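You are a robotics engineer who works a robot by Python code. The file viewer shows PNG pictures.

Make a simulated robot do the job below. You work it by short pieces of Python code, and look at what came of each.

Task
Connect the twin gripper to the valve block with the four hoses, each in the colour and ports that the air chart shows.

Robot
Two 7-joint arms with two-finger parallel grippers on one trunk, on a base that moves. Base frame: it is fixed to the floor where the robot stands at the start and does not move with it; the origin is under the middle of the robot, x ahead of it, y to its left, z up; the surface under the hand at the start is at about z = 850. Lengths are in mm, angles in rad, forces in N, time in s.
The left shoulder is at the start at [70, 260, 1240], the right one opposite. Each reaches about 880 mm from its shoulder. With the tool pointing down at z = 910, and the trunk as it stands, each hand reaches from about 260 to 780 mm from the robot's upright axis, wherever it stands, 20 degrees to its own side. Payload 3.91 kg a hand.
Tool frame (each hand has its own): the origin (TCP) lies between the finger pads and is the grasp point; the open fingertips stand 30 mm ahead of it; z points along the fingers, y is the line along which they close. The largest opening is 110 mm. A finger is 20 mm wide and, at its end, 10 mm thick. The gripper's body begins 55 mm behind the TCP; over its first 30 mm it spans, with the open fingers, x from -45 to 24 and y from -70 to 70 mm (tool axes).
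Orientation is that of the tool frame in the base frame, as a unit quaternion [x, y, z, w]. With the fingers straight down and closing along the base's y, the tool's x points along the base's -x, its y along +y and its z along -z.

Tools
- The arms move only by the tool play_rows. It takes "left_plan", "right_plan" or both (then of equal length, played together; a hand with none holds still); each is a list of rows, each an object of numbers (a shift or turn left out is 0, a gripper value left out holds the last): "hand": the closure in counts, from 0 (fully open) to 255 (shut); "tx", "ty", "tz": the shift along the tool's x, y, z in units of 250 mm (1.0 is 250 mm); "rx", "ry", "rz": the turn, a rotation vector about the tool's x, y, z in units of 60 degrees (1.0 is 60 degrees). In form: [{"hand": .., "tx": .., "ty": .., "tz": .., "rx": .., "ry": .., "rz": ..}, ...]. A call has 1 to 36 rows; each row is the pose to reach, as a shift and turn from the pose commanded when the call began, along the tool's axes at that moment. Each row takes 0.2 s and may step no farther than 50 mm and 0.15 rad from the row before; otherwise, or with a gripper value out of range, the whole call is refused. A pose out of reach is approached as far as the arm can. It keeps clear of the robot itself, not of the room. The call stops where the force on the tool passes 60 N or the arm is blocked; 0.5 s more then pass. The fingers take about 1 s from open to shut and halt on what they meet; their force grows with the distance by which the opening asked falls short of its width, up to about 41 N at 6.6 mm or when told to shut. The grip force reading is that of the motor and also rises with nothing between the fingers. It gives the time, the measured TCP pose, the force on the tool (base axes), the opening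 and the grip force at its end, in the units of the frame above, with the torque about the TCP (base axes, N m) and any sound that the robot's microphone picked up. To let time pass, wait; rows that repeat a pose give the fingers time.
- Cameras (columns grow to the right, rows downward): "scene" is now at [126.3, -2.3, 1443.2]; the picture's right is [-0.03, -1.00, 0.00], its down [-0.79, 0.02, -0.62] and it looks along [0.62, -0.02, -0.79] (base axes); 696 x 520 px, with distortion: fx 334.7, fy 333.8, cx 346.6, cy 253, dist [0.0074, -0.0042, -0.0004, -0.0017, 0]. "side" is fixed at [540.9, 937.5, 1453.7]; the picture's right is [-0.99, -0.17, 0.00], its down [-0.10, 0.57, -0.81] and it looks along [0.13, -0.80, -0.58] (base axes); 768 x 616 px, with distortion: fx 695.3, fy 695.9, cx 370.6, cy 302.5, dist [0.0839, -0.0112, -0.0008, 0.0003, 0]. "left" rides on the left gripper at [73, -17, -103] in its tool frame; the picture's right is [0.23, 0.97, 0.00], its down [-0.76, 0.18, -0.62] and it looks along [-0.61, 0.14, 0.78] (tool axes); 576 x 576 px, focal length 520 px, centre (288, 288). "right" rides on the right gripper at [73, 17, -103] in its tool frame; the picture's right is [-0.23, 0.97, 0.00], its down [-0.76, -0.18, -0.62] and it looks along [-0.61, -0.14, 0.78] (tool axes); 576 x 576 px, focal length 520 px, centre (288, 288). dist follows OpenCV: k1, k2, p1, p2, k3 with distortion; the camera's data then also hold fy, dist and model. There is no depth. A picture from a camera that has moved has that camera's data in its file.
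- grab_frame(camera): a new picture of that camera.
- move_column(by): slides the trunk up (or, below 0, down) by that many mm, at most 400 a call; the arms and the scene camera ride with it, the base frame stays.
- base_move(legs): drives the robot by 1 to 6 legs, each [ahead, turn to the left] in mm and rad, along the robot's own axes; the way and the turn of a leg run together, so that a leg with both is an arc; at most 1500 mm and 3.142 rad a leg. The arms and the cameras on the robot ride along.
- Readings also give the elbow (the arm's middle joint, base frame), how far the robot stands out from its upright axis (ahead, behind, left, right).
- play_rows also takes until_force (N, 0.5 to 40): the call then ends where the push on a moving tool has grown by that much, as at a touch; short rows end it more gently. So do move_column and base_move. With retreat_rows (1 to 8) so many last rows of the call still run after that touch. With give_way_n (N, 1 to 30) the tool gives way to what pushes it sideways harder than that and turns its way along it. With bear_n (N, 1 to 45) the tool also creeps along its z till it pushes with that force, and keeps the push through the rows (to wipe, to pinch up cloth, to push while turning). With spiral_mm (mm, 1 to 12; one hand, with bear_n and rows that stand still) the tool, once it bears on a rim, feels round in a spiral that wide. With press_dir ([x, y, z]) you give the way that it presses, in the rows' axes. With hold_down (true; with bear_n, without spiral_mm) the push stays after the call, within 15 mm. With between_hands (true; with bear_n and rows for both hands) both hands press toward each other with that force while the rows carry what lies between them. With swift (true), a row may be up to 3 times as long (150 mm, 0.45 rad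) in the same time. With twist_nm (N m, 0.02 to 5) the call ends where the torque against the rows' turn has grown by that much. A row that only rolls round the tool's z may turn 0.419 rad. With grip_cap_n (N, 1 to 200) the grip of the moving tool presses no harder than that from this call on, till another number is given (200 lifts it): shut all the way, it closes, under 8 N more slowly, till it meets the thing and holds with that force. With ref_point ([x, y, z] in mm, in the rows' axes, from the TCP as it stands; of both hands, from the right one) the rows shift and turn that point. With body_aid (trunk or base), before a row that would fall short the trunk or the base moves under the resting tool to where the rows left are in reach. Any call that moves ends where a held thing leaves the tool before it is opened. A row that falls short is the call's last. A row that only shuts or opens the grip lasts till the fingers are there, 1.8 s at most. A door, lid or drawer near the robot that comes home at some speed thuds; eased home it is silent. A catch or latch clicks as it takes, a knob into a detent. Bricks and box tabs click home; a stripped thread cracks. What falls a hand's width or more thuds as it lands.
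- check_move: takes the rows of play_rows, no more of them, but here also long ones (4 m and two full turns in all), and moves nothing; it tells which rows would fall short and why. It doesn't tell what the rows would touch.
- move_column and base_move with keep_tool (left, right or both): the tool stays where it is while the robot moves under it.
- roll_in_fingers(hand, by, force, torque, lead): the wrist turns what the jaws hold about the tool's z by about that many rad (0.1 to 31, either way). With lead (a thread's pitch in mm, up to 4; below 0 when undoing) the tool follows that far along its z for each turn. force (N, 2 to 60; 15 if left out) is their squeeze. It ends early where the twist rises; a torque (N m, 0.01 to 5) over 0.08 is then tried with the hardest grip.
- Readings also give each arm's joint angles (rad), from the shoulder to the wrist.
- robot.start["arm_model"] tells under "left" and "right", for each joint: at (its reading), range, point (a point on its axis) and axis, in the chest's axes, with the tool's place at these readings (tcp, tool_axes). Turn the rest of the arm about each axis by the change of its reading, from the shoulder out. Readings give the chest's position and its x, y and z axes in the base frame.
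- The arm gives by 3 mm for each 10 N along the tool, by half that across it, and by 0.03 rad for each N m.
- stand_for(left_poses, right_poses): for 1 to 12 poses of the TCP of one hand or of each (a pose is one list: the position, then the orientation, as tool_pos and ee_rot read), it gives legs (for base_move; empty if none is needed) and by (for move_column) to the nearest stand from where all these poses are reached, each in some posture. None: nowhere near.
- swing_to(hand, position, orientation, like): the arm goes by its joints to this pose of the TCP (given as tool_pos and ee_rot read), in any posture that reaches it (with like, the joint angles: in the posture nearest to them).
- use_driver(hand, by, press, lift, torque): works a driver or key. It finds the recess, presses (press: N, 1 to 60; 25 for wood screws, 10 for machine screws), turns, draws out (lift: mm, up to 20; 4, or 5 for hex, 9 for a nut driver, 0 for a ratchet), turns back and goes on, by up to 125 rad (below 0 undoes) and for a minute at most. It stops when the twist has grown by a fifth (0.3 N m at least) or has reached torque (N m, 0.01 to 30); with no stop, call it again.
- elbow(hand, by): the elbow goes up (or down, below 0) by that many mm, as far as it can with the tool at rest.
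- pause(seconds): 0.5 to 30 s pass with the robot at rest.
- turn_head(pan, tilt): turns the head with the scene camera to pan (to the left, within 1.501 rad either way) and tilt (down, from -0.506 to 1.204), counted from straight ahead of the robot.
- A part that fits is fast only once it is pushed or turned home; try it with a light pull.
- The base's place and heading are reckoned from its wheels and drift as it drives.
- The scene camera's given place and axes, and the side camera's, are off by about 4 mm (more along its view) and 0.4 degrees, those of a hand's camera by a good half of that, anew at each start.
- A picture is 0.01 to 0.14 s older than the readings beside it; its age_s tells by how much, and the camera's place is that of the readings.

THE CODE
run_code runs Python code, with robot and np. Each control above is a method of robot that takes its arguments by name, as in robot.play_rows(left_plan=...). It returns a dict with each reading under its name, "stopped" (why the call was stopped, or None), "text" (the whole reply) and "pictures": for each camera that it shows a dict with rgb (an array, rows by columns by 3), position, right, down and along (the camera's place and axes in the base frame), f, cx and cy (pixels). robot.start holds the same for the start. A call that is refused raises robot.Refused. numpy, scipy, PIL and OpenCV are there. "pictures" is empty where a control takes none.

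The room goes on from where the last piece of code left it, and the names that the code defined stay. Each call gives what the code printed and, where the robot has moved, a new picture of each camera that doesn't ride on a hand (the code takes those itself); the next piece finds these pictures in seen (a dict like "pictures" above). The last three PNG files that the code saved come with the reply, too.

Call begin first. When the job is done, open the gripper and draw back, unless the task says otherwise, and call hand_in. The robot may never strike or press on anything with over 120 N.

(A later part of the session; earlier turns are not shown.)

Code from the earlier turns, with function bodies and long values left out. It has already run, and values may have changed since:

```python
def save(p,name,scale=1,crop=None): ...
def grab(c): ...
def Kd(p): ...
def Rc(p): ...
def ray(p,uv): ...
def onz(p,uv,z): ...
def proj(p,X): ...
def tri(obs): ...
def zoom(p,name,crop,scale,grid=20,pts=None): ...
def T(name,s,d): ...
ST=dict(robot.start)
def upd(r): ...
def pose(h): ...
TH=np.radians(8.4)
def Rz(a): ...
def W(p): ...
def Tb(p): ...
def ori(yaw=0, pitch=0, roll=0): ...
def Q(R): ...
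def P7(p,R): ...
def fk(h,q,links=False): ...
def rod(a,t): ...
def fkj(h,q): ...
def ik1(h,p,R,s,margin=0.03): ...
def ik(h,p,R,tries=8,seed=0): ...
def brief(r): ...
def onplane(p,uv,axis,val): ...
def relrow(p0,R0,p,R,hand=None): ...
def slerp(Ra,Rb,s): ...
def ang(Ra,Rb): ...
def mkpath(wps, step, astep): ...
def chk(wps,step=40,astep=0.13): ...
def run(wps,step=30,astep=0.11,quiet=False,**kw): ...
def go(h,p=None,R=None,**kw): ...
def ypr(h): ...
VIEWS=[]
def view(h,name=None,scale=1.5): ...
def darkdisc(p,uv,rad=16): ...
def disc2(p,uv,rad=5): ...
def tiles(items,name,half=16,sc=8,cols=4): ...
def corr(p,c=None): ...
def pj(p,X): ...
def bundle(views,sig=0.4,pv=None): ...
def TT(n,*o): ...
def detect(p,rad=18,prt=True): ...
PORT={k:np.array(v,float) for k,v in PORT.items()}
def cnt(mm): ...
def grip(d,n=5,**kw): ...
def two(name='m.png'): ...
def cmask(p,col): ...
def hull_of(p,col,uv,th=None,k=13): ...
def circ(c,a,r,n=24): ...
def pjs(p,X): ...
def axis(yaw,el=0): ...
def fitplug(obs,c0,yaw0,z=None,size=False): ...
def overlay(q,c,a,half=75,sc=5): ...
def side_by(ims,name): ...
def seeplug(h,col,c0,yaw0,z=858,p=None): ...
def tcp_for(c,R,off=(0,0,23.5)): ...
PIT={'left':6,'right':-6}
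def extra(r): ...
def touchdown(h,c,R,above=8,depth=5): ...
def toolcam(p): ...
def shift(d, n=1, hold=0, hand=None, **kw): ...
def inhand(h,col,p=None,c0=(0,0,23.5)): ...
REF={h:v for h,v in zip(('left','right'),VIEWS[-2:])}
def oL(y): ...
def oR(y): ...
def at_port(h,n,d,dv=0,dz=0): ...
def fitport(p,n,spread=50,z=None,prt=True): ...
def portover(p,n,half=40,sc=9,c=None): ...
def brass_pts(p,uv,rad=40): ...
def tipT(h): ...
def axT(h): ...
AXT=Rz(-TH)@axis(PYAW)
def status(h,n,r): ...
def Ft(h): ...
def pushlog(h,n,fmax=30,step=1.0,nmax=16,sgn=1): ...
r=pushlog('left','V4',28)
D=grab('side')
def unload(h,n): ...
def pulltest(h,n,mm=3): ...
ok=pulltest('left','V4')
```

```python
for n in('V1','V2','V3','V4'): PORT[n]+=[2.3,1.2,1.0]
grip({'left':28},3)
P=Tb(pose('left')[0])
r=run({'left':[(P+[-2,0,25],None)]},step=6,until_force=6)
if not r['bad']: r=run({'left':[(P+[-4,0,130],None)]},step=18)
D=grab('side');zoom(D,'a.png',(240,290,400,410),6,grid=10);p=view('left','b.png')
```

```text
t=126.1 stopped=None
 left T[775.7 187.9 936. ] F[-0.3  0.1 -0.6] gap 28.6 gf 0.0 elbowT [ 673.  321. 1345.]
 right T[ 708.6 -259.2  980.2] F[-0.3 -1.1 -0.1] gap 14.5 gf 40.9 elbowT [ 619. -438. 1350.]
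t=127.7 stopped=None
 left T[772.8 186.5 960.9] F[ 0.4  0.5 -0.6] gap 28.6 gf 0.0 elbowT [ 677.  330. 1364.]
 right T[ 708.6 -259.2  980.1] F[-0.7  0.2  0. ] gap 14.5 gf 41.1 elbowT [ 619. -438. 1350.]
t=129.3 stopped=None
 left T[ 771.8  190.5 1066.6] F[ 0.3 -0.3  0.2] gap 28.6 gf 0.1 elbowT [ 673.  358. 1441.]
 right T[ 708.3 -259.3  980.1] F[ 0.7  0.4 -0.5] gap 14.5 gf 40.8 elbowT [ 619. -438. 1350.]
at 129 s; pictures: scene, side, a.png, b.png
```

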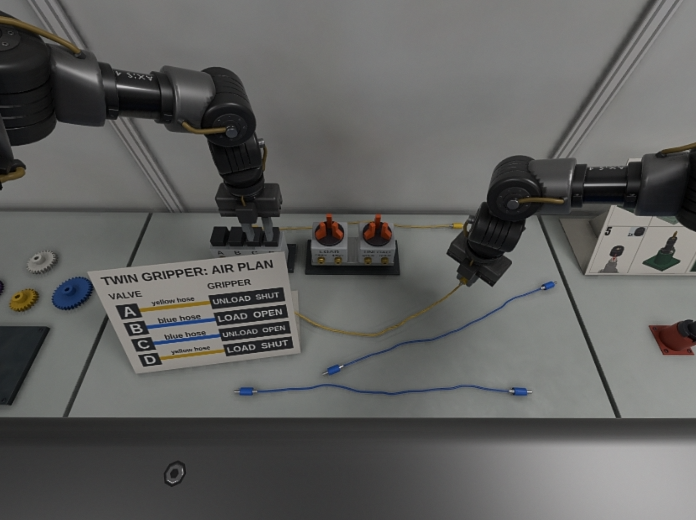

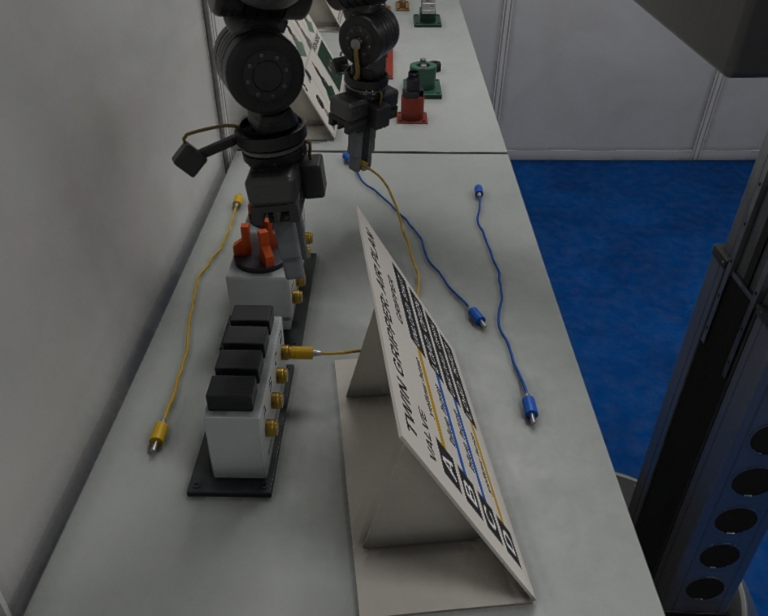

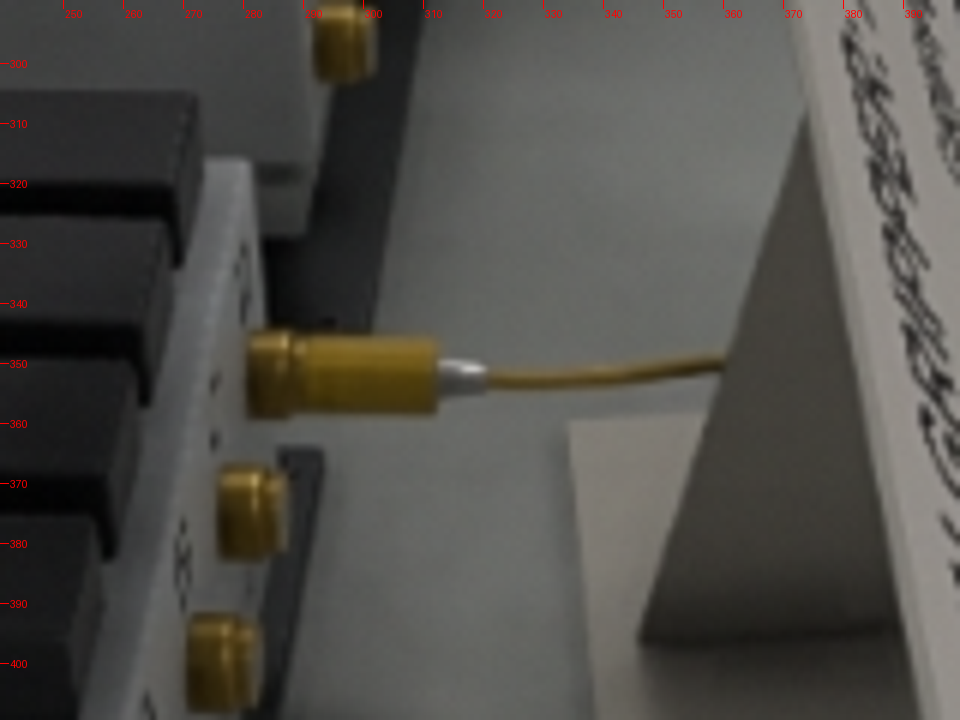

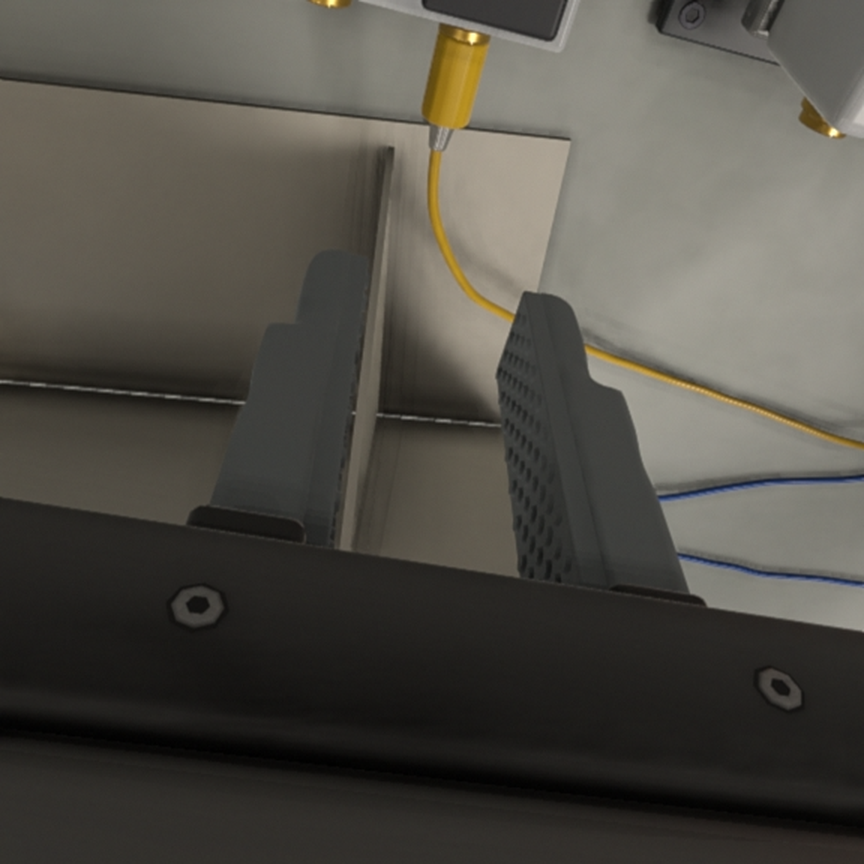

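```python
wp={'left':[([770,200,1160],oL(0)),([640,330,1180],oL(30))]}
c=chk(wp)
if 'every row' in c['text']: r=run(wp)
for n in('LO','LS','UO','US'): PORT[n][2]=911.8
pre,Rp=at_port('right','LS',-8);print(pre)
wp={'right':[([735,-200,975],oR(10)),([740,-100,975],oR(45)),([740,10,975],oR(45)),([pre[0],pre[1],985],Rp)]}
c=chk(wp)
if 'every row' in c['text']: r=run({'right':wp['right'][:2]},step=18,astep=0.09)
```

```text
CHECK 8 every row is in reach
t=132.2 stopped=None
 left T[ 642.4  327.7 1181.5] F[ 0.2  0.1 -0.5] gap 28.6 gf 0.0 elbowT [ 555.  546. 1504.]
 right T[ 710.2 -260.2  979.9] F[ 0.7 -0.4 -0.2] gap 14.5 gf 41.7 elbowT [ 620. -440. 1346.]
[743.202  28.659 935.134]
CHECK 23 every row is in reach
t=136.2 stopped=None
 left T[ 641.2  329.4 1180.5] F[ 0.6 -0.4  0.5] gap 28.6 gf 0.0 elbowT [ 553.  545. 1500.]
 right T[739.3 -98.9 975. ] F[ 0.5  0.1 -2.1] gap 14.5 gf 40.8 elbowT [ 667. -313. 1358.]
at 136 s; pictures: scene, side
```

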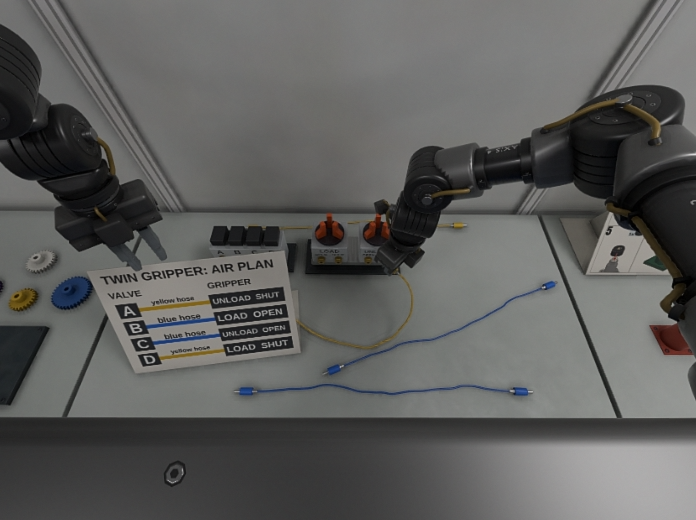

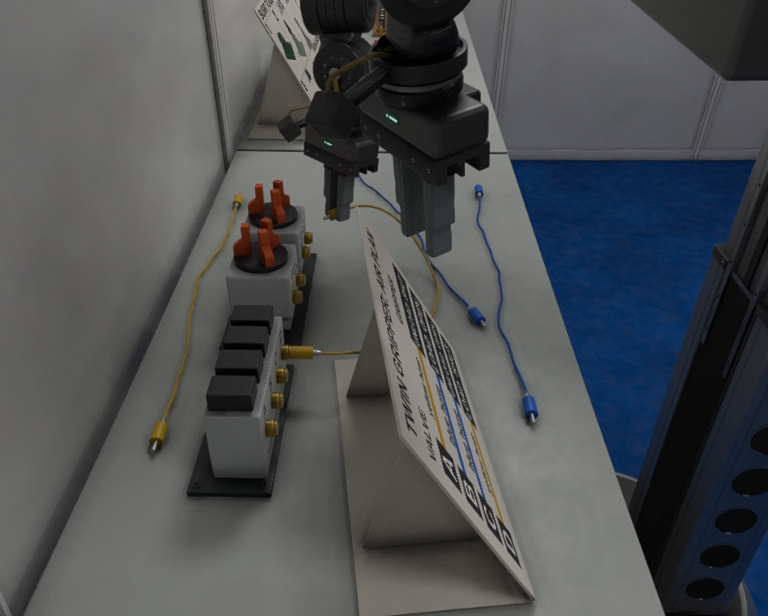

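```python
r=run({'right':wp['right'][2:]},step=15,astep=0.09)
upd(robot.pause(seconds=0.5))
p=view('right','b.png');fitport(p,'LS');fitport(p,'LO');fitport(p,'UO')
```

```text
t=140.1 stopped=None
 left T[ 641.1  329.4 1180.5] F[ 0.5 -0.3 -0.1] gap 28.6 gf 0.0 elbowT [ 553.  545. 1500.]
 right T[744.7  26.6 984.5] F[-0.3  0.2 -0.1] gap 14.5 gf 41.2 elbowT [ 659. -188. 1327.]
LS at [780.9  27.2 911.8] rms 0.63 tool [30.2 -0.4 76.4]
LO at [781.3  69.1 911.8] rms 0.62 tool [ 30.1 -42.3  76.4]
no port
at 141 s; pictures: scene, side, b.png
```

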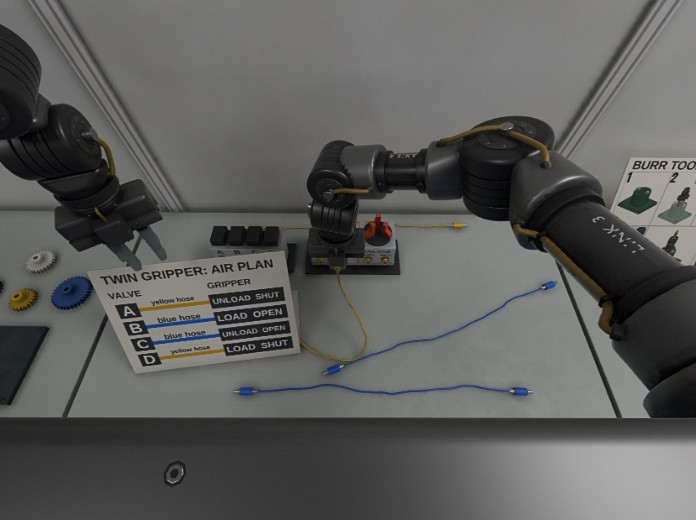

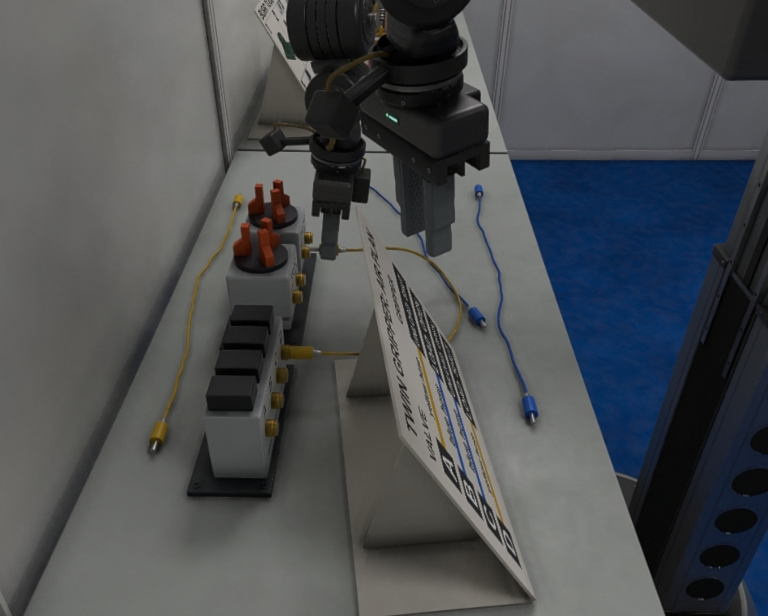

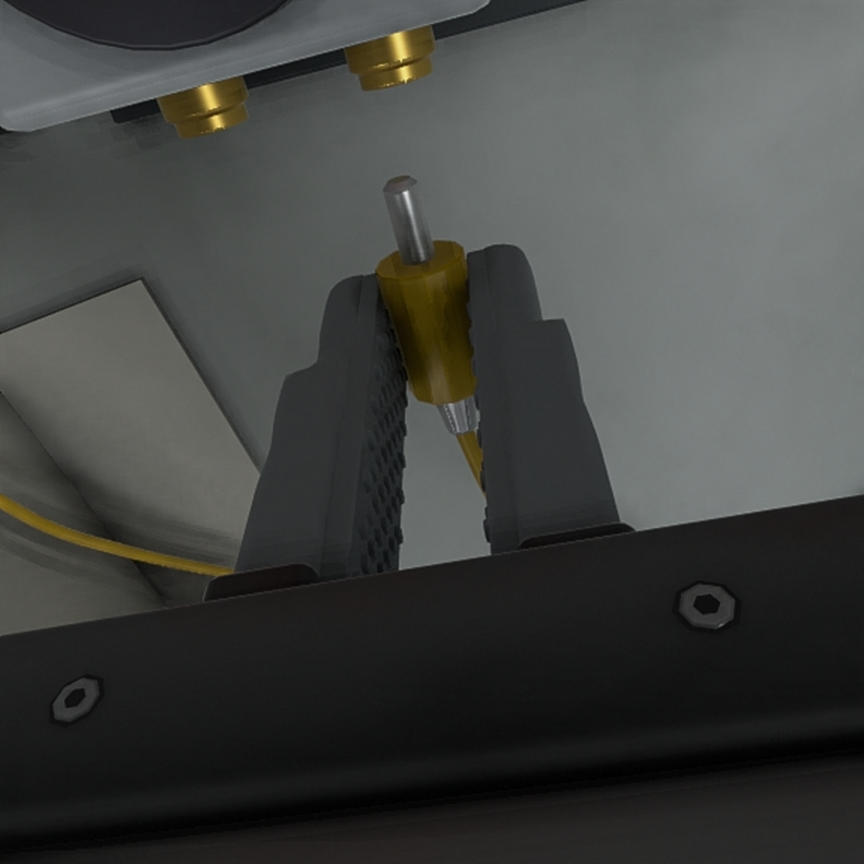

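```python
for n in('LO','LS','UO','US'): PORT[n][1]-=0.8
r=shift({'right':[0,0.4,-49.3]},n=10,until_force=5);status('right','LS',r)
upd(robot.pause(seconds=0.5))
p=view('right','b.png');fitport(p,'LS')
D=grab('side');zoom(D,'a.png',(275,240,375,320),10,grid=10)
```

```text
tip-port [-7.1 -0.5 -0.1] F [-0.6 -0.2 -0.1] Tq [0.01 0.02 0.01] gap 14.5 [-0.71 -0.14]
[]
LS at [781.3  27.3 911.8] rms 0.61 tool [34.5  0.1 28. ]
at 144 s; pictures: scene, side, b.png, a.png
```

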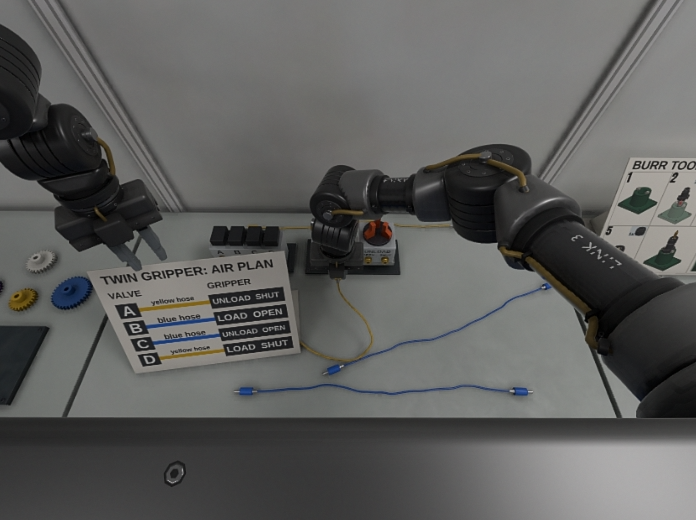

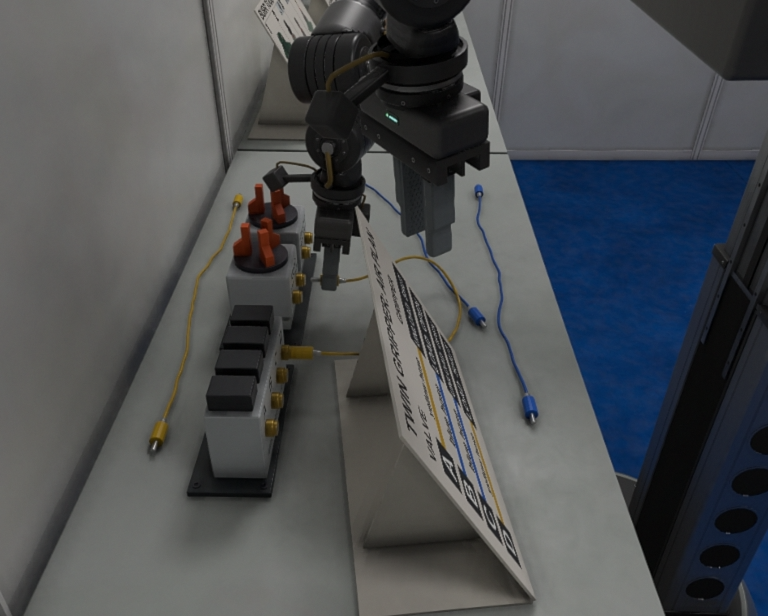

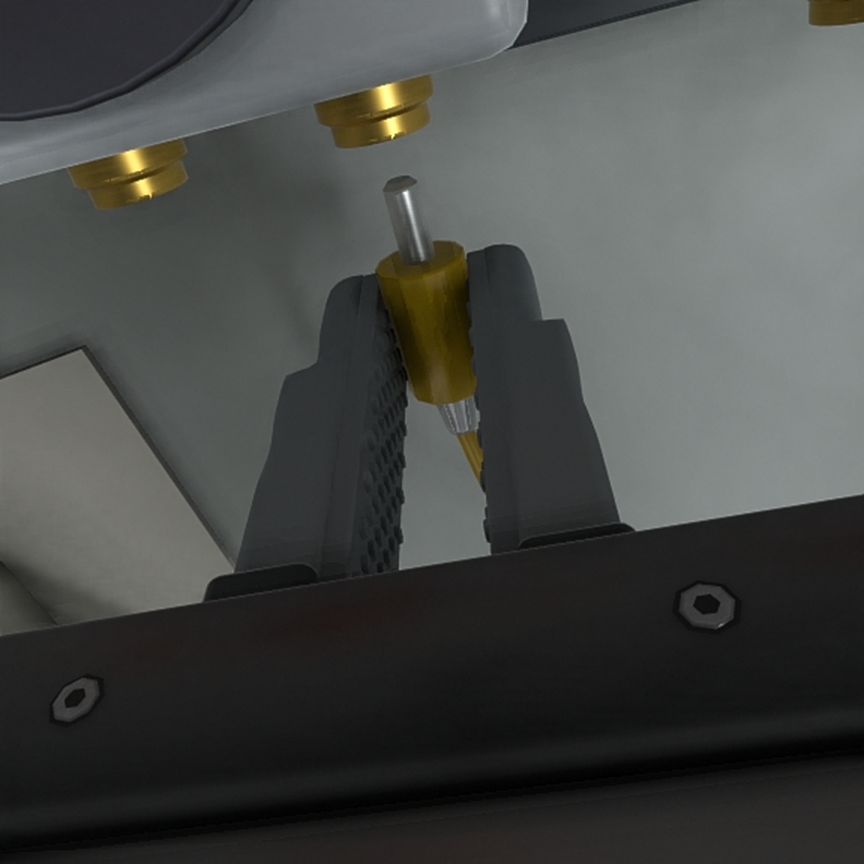

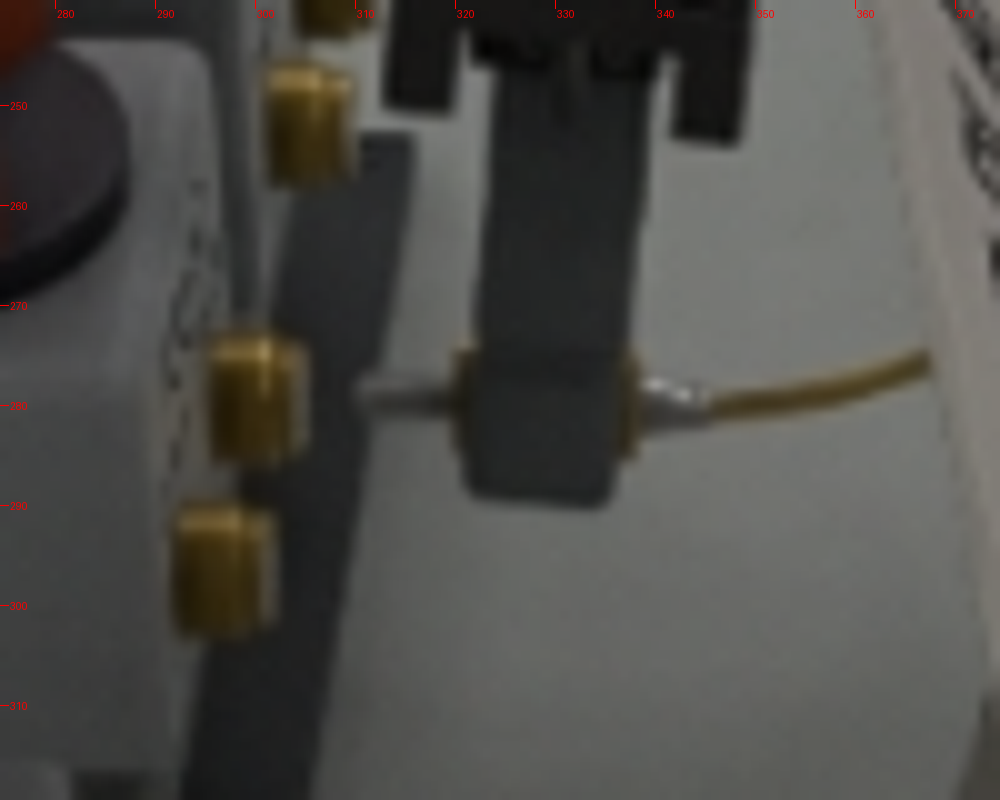

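```python
def pushhome(h,n,step=1.3,fmax=30):
    snap=False
    for k in range(24):
        F=Ft(h);lat=np.clip(F*0.08,-0.35,0.35)*[0,1,1]*(np.abs(F)>1.5)
        r=shift({h:AXT*step+lat},n=1,hold=1);F=Ft(h)
        heard=[l for l in r['text'].split('\n') if l.startswith('heard')]
        if any('snap' in l for l in heard): snap=True
        print(k,(tipT(h)-PORT[n]).round(1),F.round(1),heard,r['stopped'] or '')
        if r['stopped'] or -F[0]>fmax or (snap and -F[0]>17): break
    return snap
shift({'right':[0,0,-0.4]})
r=shift({'right':AXT*17},n=17,until_force=4);status('right','LS',r)
snap=False
if (tipT('right')-PORT['LS'])[0]>3.5: snap=pushhome('right','LS')
print(snap);p=view('right','b.png')
```

```text
tip-port [5.1 0.2 0.4] F [-1.1 -0.3  0. ] Tq [-0.02  0.01 -0.02] gap 14.5 [-0.83 -0.15]
["stopped in row 16 (right hand): the force on the tool changed by as much as was asked; the commanded pose now lies on the row's line, as far along as the tool got"]
0 [5.2 0.2 0.4] [-3.2 -0.9 -1.8] [] 
1 [7.  0.1 0.7] [-2.6 -0.8 -0.2] [] 
2 [ 8.4 -0.1 -0.3] [-3.9 -0.3 -0.2] [] 
3 [ 8.8 -0.1 -0.3] [-5.9 -2.  -0.4] [] 
4 [ 9.1  0.6 -0. ] [-6.7 -1.1  0.2] [] 
5 [9.5 0.6 0. ] [-8.3 -1.1 -2.2] [] 
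6 [ 9.8 -0.3  0.5] [-9.3 -0.4  0.9] [] 
7 [10.5 -0.3 -0.1] [-11.7  -1.6   0.1] [] 
8 [10.7 -0.4 -0.1] [-11.5  -0.7   1.8] [] 
9 [15.4  0.9 -0.4] [-8.9 -1.2  0.6] ['heard: snap'] 
10 [15.4  0.9 -0.5] [-10.4  -1.5  -1.9] [] 
11 [15.3  0.9 -0.5] [-11.3  -2.5  -1.5] [] 
12 [15.4  0.9 -0.6] [-15.1  -2.1   0.9] [] 
13 [15.4  0.9 -0.5] [-16.7  -3.    1.5] [] 
14 [15.4  0.8 -0.5] [-19.1  -1.8   1.3] [] 
True
at 156 s; pictures: scene, side, b.png
```

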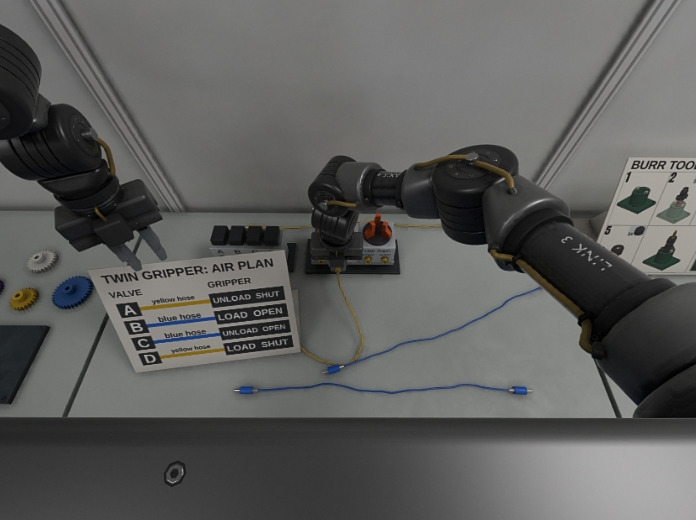

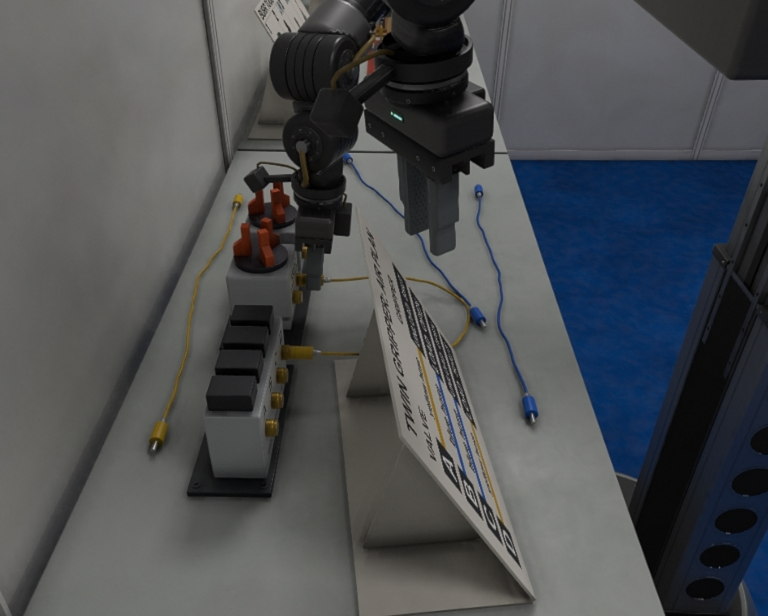

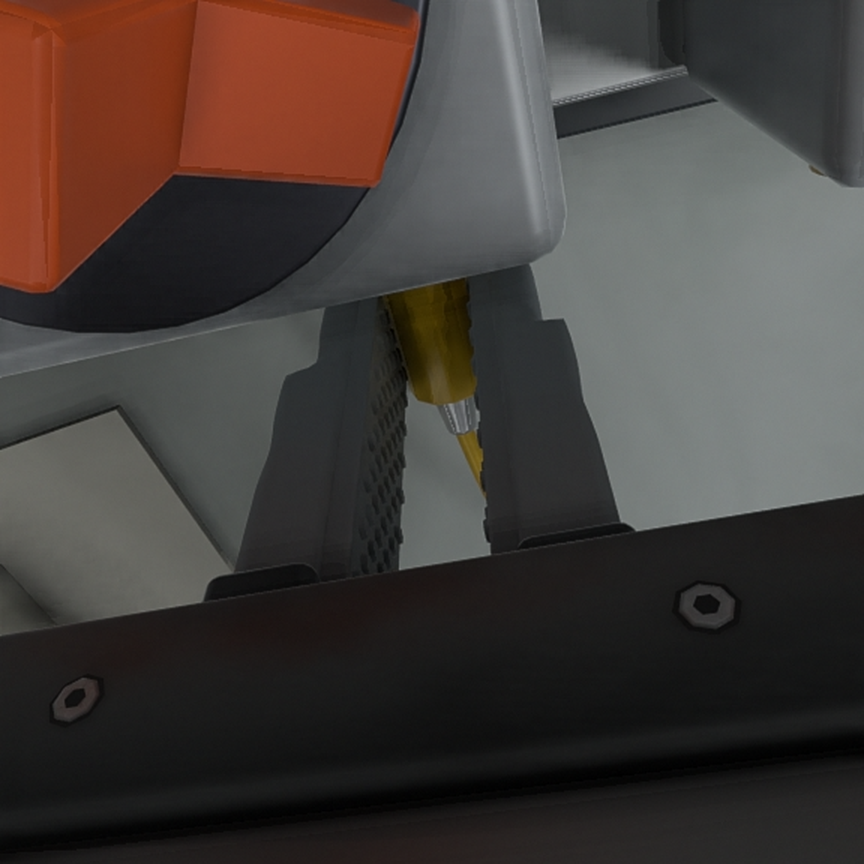

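```python
def finish(h,n,up=130):
    unload(h,n);ok=pulltest(h,n,3.5);print('holds',ok)
    if not ok: return False
    unload(h,n);grip({h:28},3)
    P=Tb(pose(h)[0])
    r=run({h:[(P+[-2,0,25],None)]},step=6,until_force=6,quiet=True)
    if not r['bad']: r=run({h:[(P+[-4,0,up],None)]},step=18)
    return not r['bad']
ok=finish('right','LS')
p=view('right','b.png')
if ok:
    wp={'right':[([720,-200,1050],oR(-30)),([745,-490,980],oR(-66)),([748,-514,925],oR(-68))]}
    if 'every row' in chk(wp)['text']: r=run(wp)
```

```text
unloaded [15.3  0.9 -0.4] [0.1 1.5 0.5]
[]
pull: moved [-0.8 -1.1  0.8] F [7.8 0.5 0.4]
holds True
unloaded [14.5 -0.1  0.4] [-1.7 -1.7 -2.3]
t=164.8 stopped=None
 left T[ 639.7  328.6 1181.2] F[ 0.6  0.  -0.1] gap 28.6 gf 0.1 elbowT [ 551.  541. 1506.]
 right T[766.3  28.4 935.8] F[1.  0.2 0.8] gap 28.9 gf 0.0 elbowT [ 646. -164. 1298.]
t=167.9 stopped=None
 left T[ 639.4  328.5 1180.8] F[0.  0.2 0.3] gap 28.6 gf 0.0 elbowT [ 556.  544. 1503.]
 right T[ 763.4   25.6 1067.1] F[0.  0.2 0.6] gap 28.9 gf 0.0 elbowT [ 671. -186. 1404.]
CHECK 16 every row is in reach
t=172.6 stopped=None
 left T[ 642.3  327.1 1180.8] F[-1.  -0.2  0.8] gap 28.6 gf 0.0 elbowT [ 552.  545. 1505.]
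 right T[ 746.6 -512.3  923.2] F[-0.1 -0.2 -0.5] gap 28.9 gf 0.1 elbowT [ 552. -517. 1334.]
at 173 s; pictures: scene, side, b.png
```

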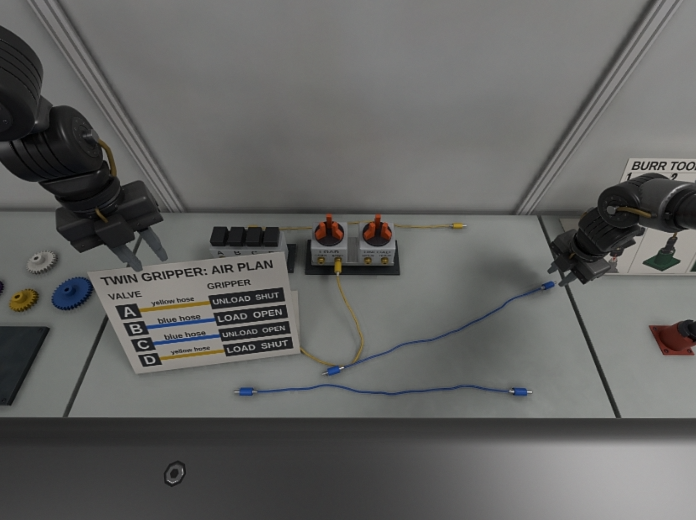

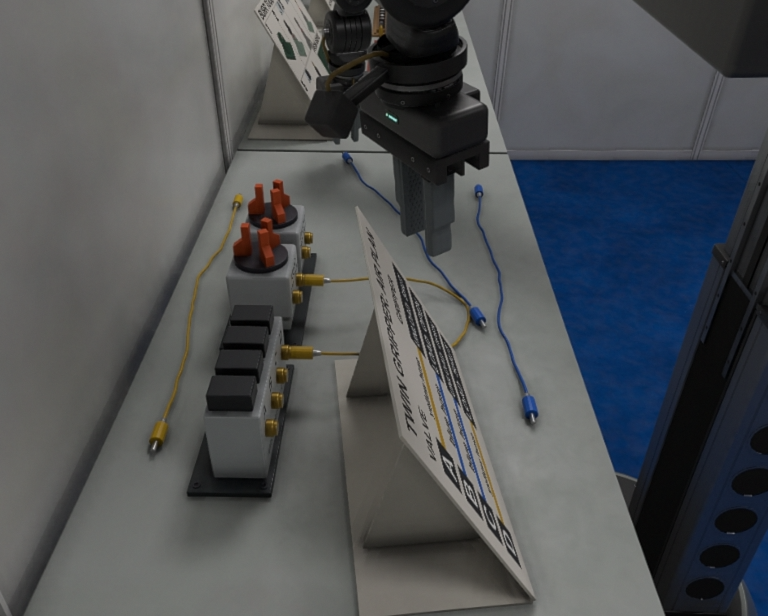

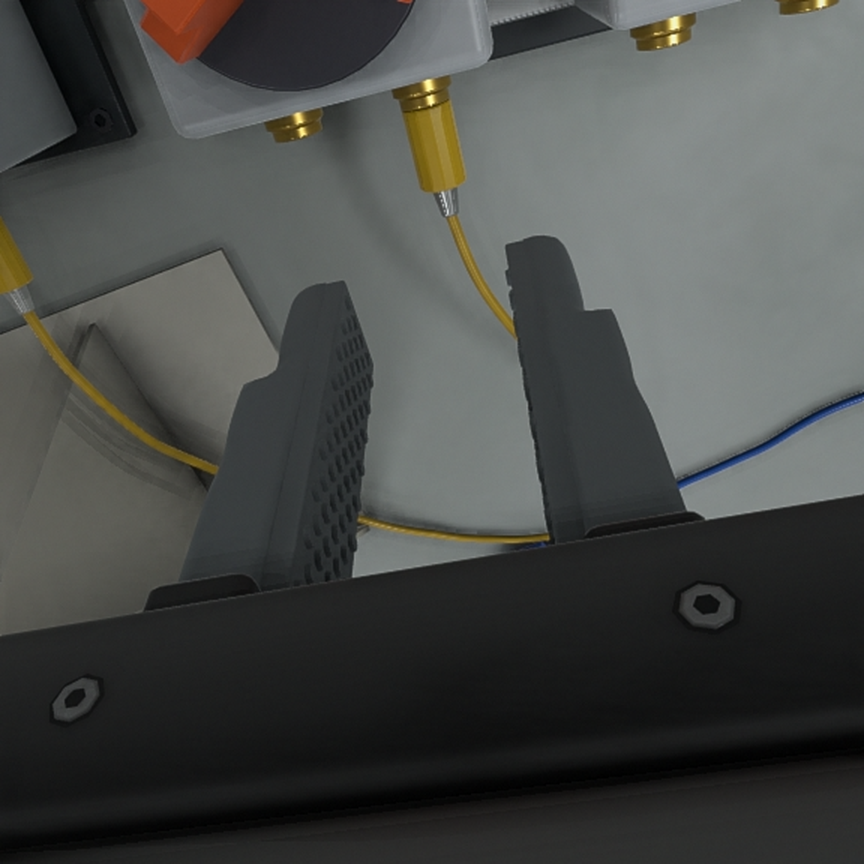

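```python
grip({'left':38,'right':38},2)
wp={'left':[([600,150,1170],oL(70)),([550,50,1050],oL(105)),([532,42,925],oL(112))]}
if 'every row' in chk(wp)['text']: r=run(wp)
upd(robot.pause(seconds=0.5))
pL,pR=two()
```

```text
t=173.4 stopped=None
 left T[ 642.1  327.3 1180.7] F[ 0.7  0.1 -0.1] gap 37.3 gf 0.1 elbowT [ 552.  545. 1505.]
 right T[ 746.5 -511.6  923.5] F[-0.4 -0.5 -0.4] gap 37.5 gf 0.1 elbowT [ 552. -517. 1334.]
CHECK 15 every row is in reach
t=177.5 stopped=None
 left T[530.5  39.9 926.4] F[-0.7  0.1  0. ] gap 37.3 gf 0.0 elbowT [ 656.  242. 1283.]
 right T[ 746.9 -511.6  923.8] F[-0.4 -0.9 -0.3] gap 37.5 gf 0.0 elbowT [ 554. -520. 1333.]
at 178 s; pictures: scene, side, m.png
```

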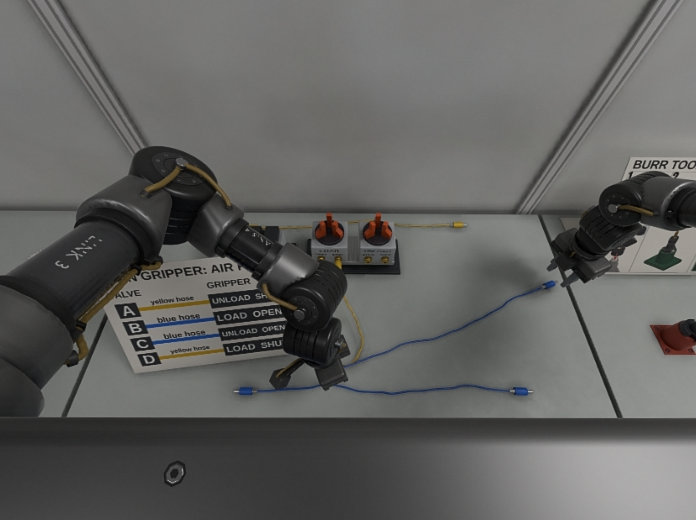

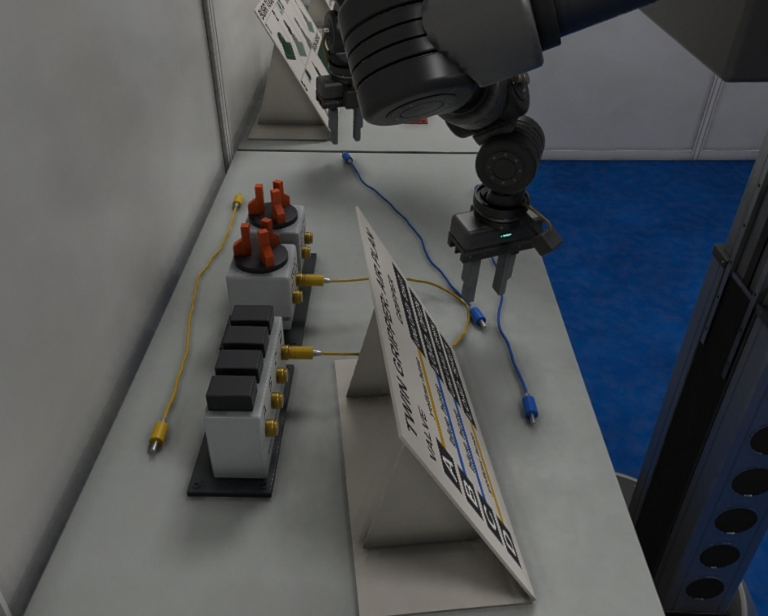

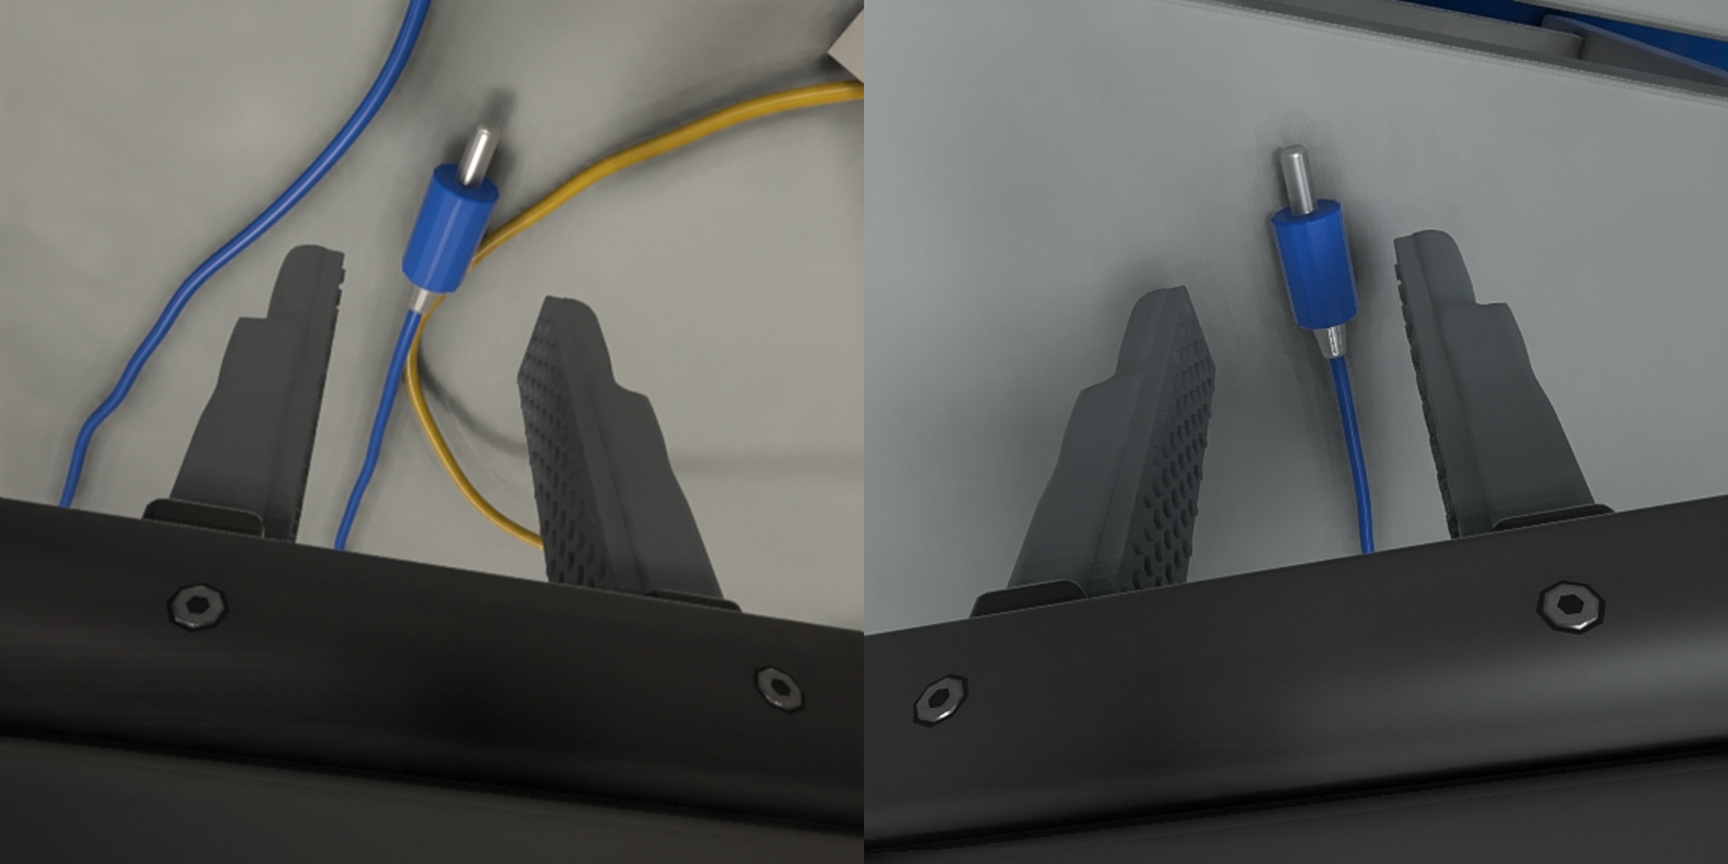

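```python
S=seen['scene'];print('red',Tb(onz(S,(652,328),850)).round(0),Tb(onz(S,(662,354),850)).round(0),'burr',Tb(onz(S,(586,275),850)).round(0))
def pick(h,col,c0,yaw0,roll=0,look=True):
    x,im=seeplug(h,col,c0,yaw0,z=857.5)
    R=ori(x[3],PIT[h]);r=go(h,tcp_for(x[:3],R)+[0,0,25],R,quiet=True);upd(robot.pause(seconds=0.5))
    x,im=seeplug(h,col,x,x[3],z=857.5);R=ori(x[3],PIT[h])
    t=tcp_for(x[:3],R)
    go(h,t+[0,0,8],R,quiet=True)
    r=go(h,t+[0,0,-5],R,step=1.5,until_force=3,quiet=True)
    z=pose(h)[0][2];print('touch z',z)
    if not r['stopped'] or abs(z-881)>2.2: return False,im
    c,a,im=inhand(h,col)
    shift({h:Rz(-TH)@pose(h)[1]@np.array([np.clip(c[0]-0.3*(23.5-c[2])*2-0.3,-2,2),c[1],0])*[1,1,0]+[0,0,0.7]})
    grip({h:22},2);r=grip({h:0},3)
    c,a,im=inhand(h,col);REF[h]=VIEWS[-1]
    return abs(r[h+'_finger_gap']-14.5)<1.0,im
ok,im=pick('right','b',[748,-514],-70);im.save('a.png');print(ok)
```

```text
red [ 624. -719.  850.] [ 562. -711.  850.] burr [ 769. -619.  850.]
plug [ 743.22 -510.75  857.5   -69.48    7.55   25.2 ] rms 0.61
plug [ 742.34 -510.44  857.5   -69.11    7.55   25.2 ] rms 0.66
!! stopped in row 8 (right hand): the force on the tool changed by as much as was asked; the commanded pose now lies on the row's line, as far along as the tool got err 5.6 ["right joints allow a turn about the tool's z of: [6.283, -3.316]", 'trunk travel left (down, up): [-929.0, 11.0]', "stopped in row 8 (right hand): the force on the tool changed by as much as was asked; the commanded pose now lies on the row's line, as far along as the tool got"]
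t=182.0 stopped=stopped in row 8 (right hand): the force on the tool changed by as much as was asked; the commanded pose now lies on the row's line, as far along as the tool got
 left T[530.5  41.6 926.9] F[0.2 0.3 0.2] gap 37.3 gf 0.1 elbowT [ 657.  242. 1285.]
 right T[ 740.3 -508.9  881.3] F[0.3 0.8 0.1] gap 37.5 gf 0.1 elbowT [ 557. -502. 1298.]
touch z 881.3
right in hand [ 0.67 -1.05 22.1   6.29  0.1 ] rms 0.61 tip [26.6 -1.  25. ]
t=183.4 stopped=None
 left T[530.6  41.6 927. ] F[0.5 0.1 0.5] gap 37.3 gf 0.0 elbowT [ 657.  242. 1285.]
 right T[ 741.2 -508.3  881.2] F[0.4 1.2 0.9] gap 22.4 gf 0.0 elbowT [ 558. -502. 1301.]
t=184.6 stopped=None
 left T[530.6  41.5 927. ] F[-0.7  0.  -0.6] gap 37.3 gf 0.1 elbowT [ 657.  242. 1285.]
 right T[ 741.2 -507.8  881.3] F[ 0.2 -0.6 -0.1] gap 14.2 gf 40.9 elbowT [ 557. -506. 1304.]
right in hand [ 0.35  0.4  23.58  4.62  3.  ] rms 1.77 tip [26.3  1.8 25.7]
True
at 185 s; pictures: scene, side, a.png
```

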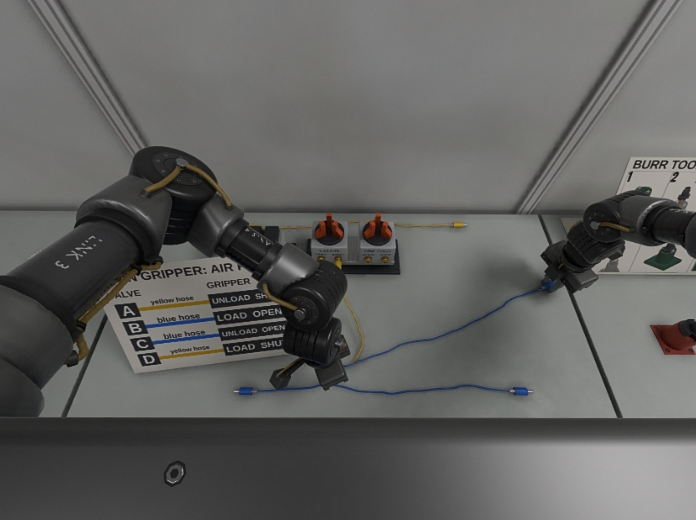

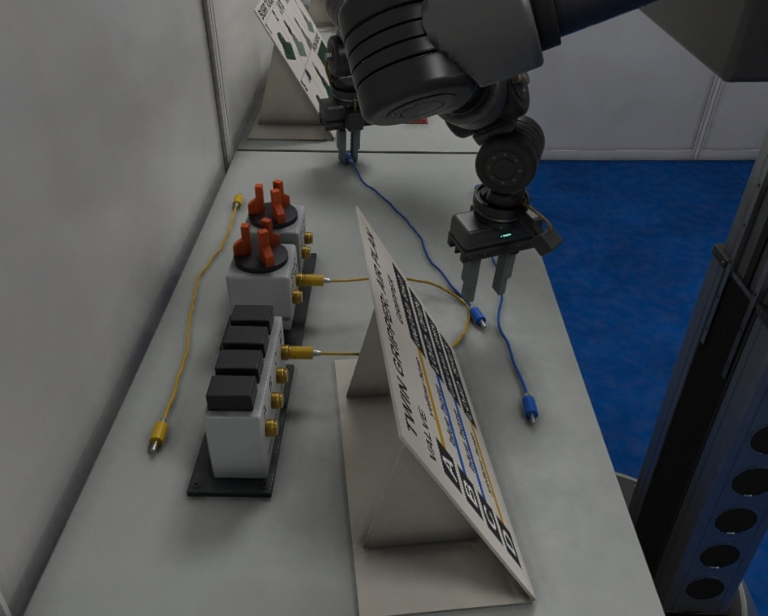

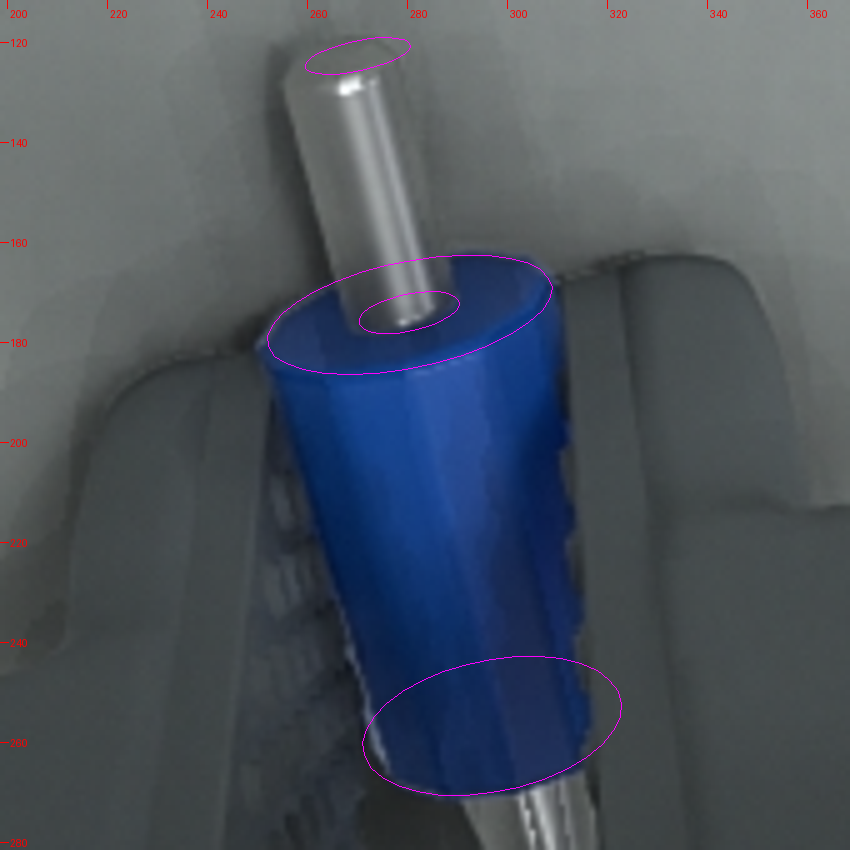

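```python
wp={'right':[([725,-505,925],oR(-70)),([640,-540,960],oR(-80)),([620,-610,985],oR(-82))]}
if 'every row' in chk(wp)['text']: r=run(wp,step=12)
r=go('left',[545,-20,935],oL(105))
upd(robot.pause(seconds=0.5));pL=view('left','b.png')
```

```text
CHECK 7 every row is in reach
t=189.0 stopped=None
 left T[530.4  41.4 927.1] F[0.6 0.8 0.2] gap 37.3 gf 0.0 elbowT [ 656.  240. 1283.]
 right T[ 620.8 -613.7  985.4] F[-0.5  0.8 -1.2] gap 14.2 gf 40.6 elbowT [ 424. -606. 1381.]
t=190.1 stopped=None
 left T[544.2 -19.6 935.2] F[ 0.4 -1.5  0. ] gap 37.3 gf 0.0 elbowT [ 656.  195. 1292.]
 right T[ 620.9 -613.5  985.2] F[ 0.1 -0.4  0.7] gap 14.2 gf 40.9 elbowT [ 424. -606. 1381.]
at 191 s; pictures: scene, side, b.png
```

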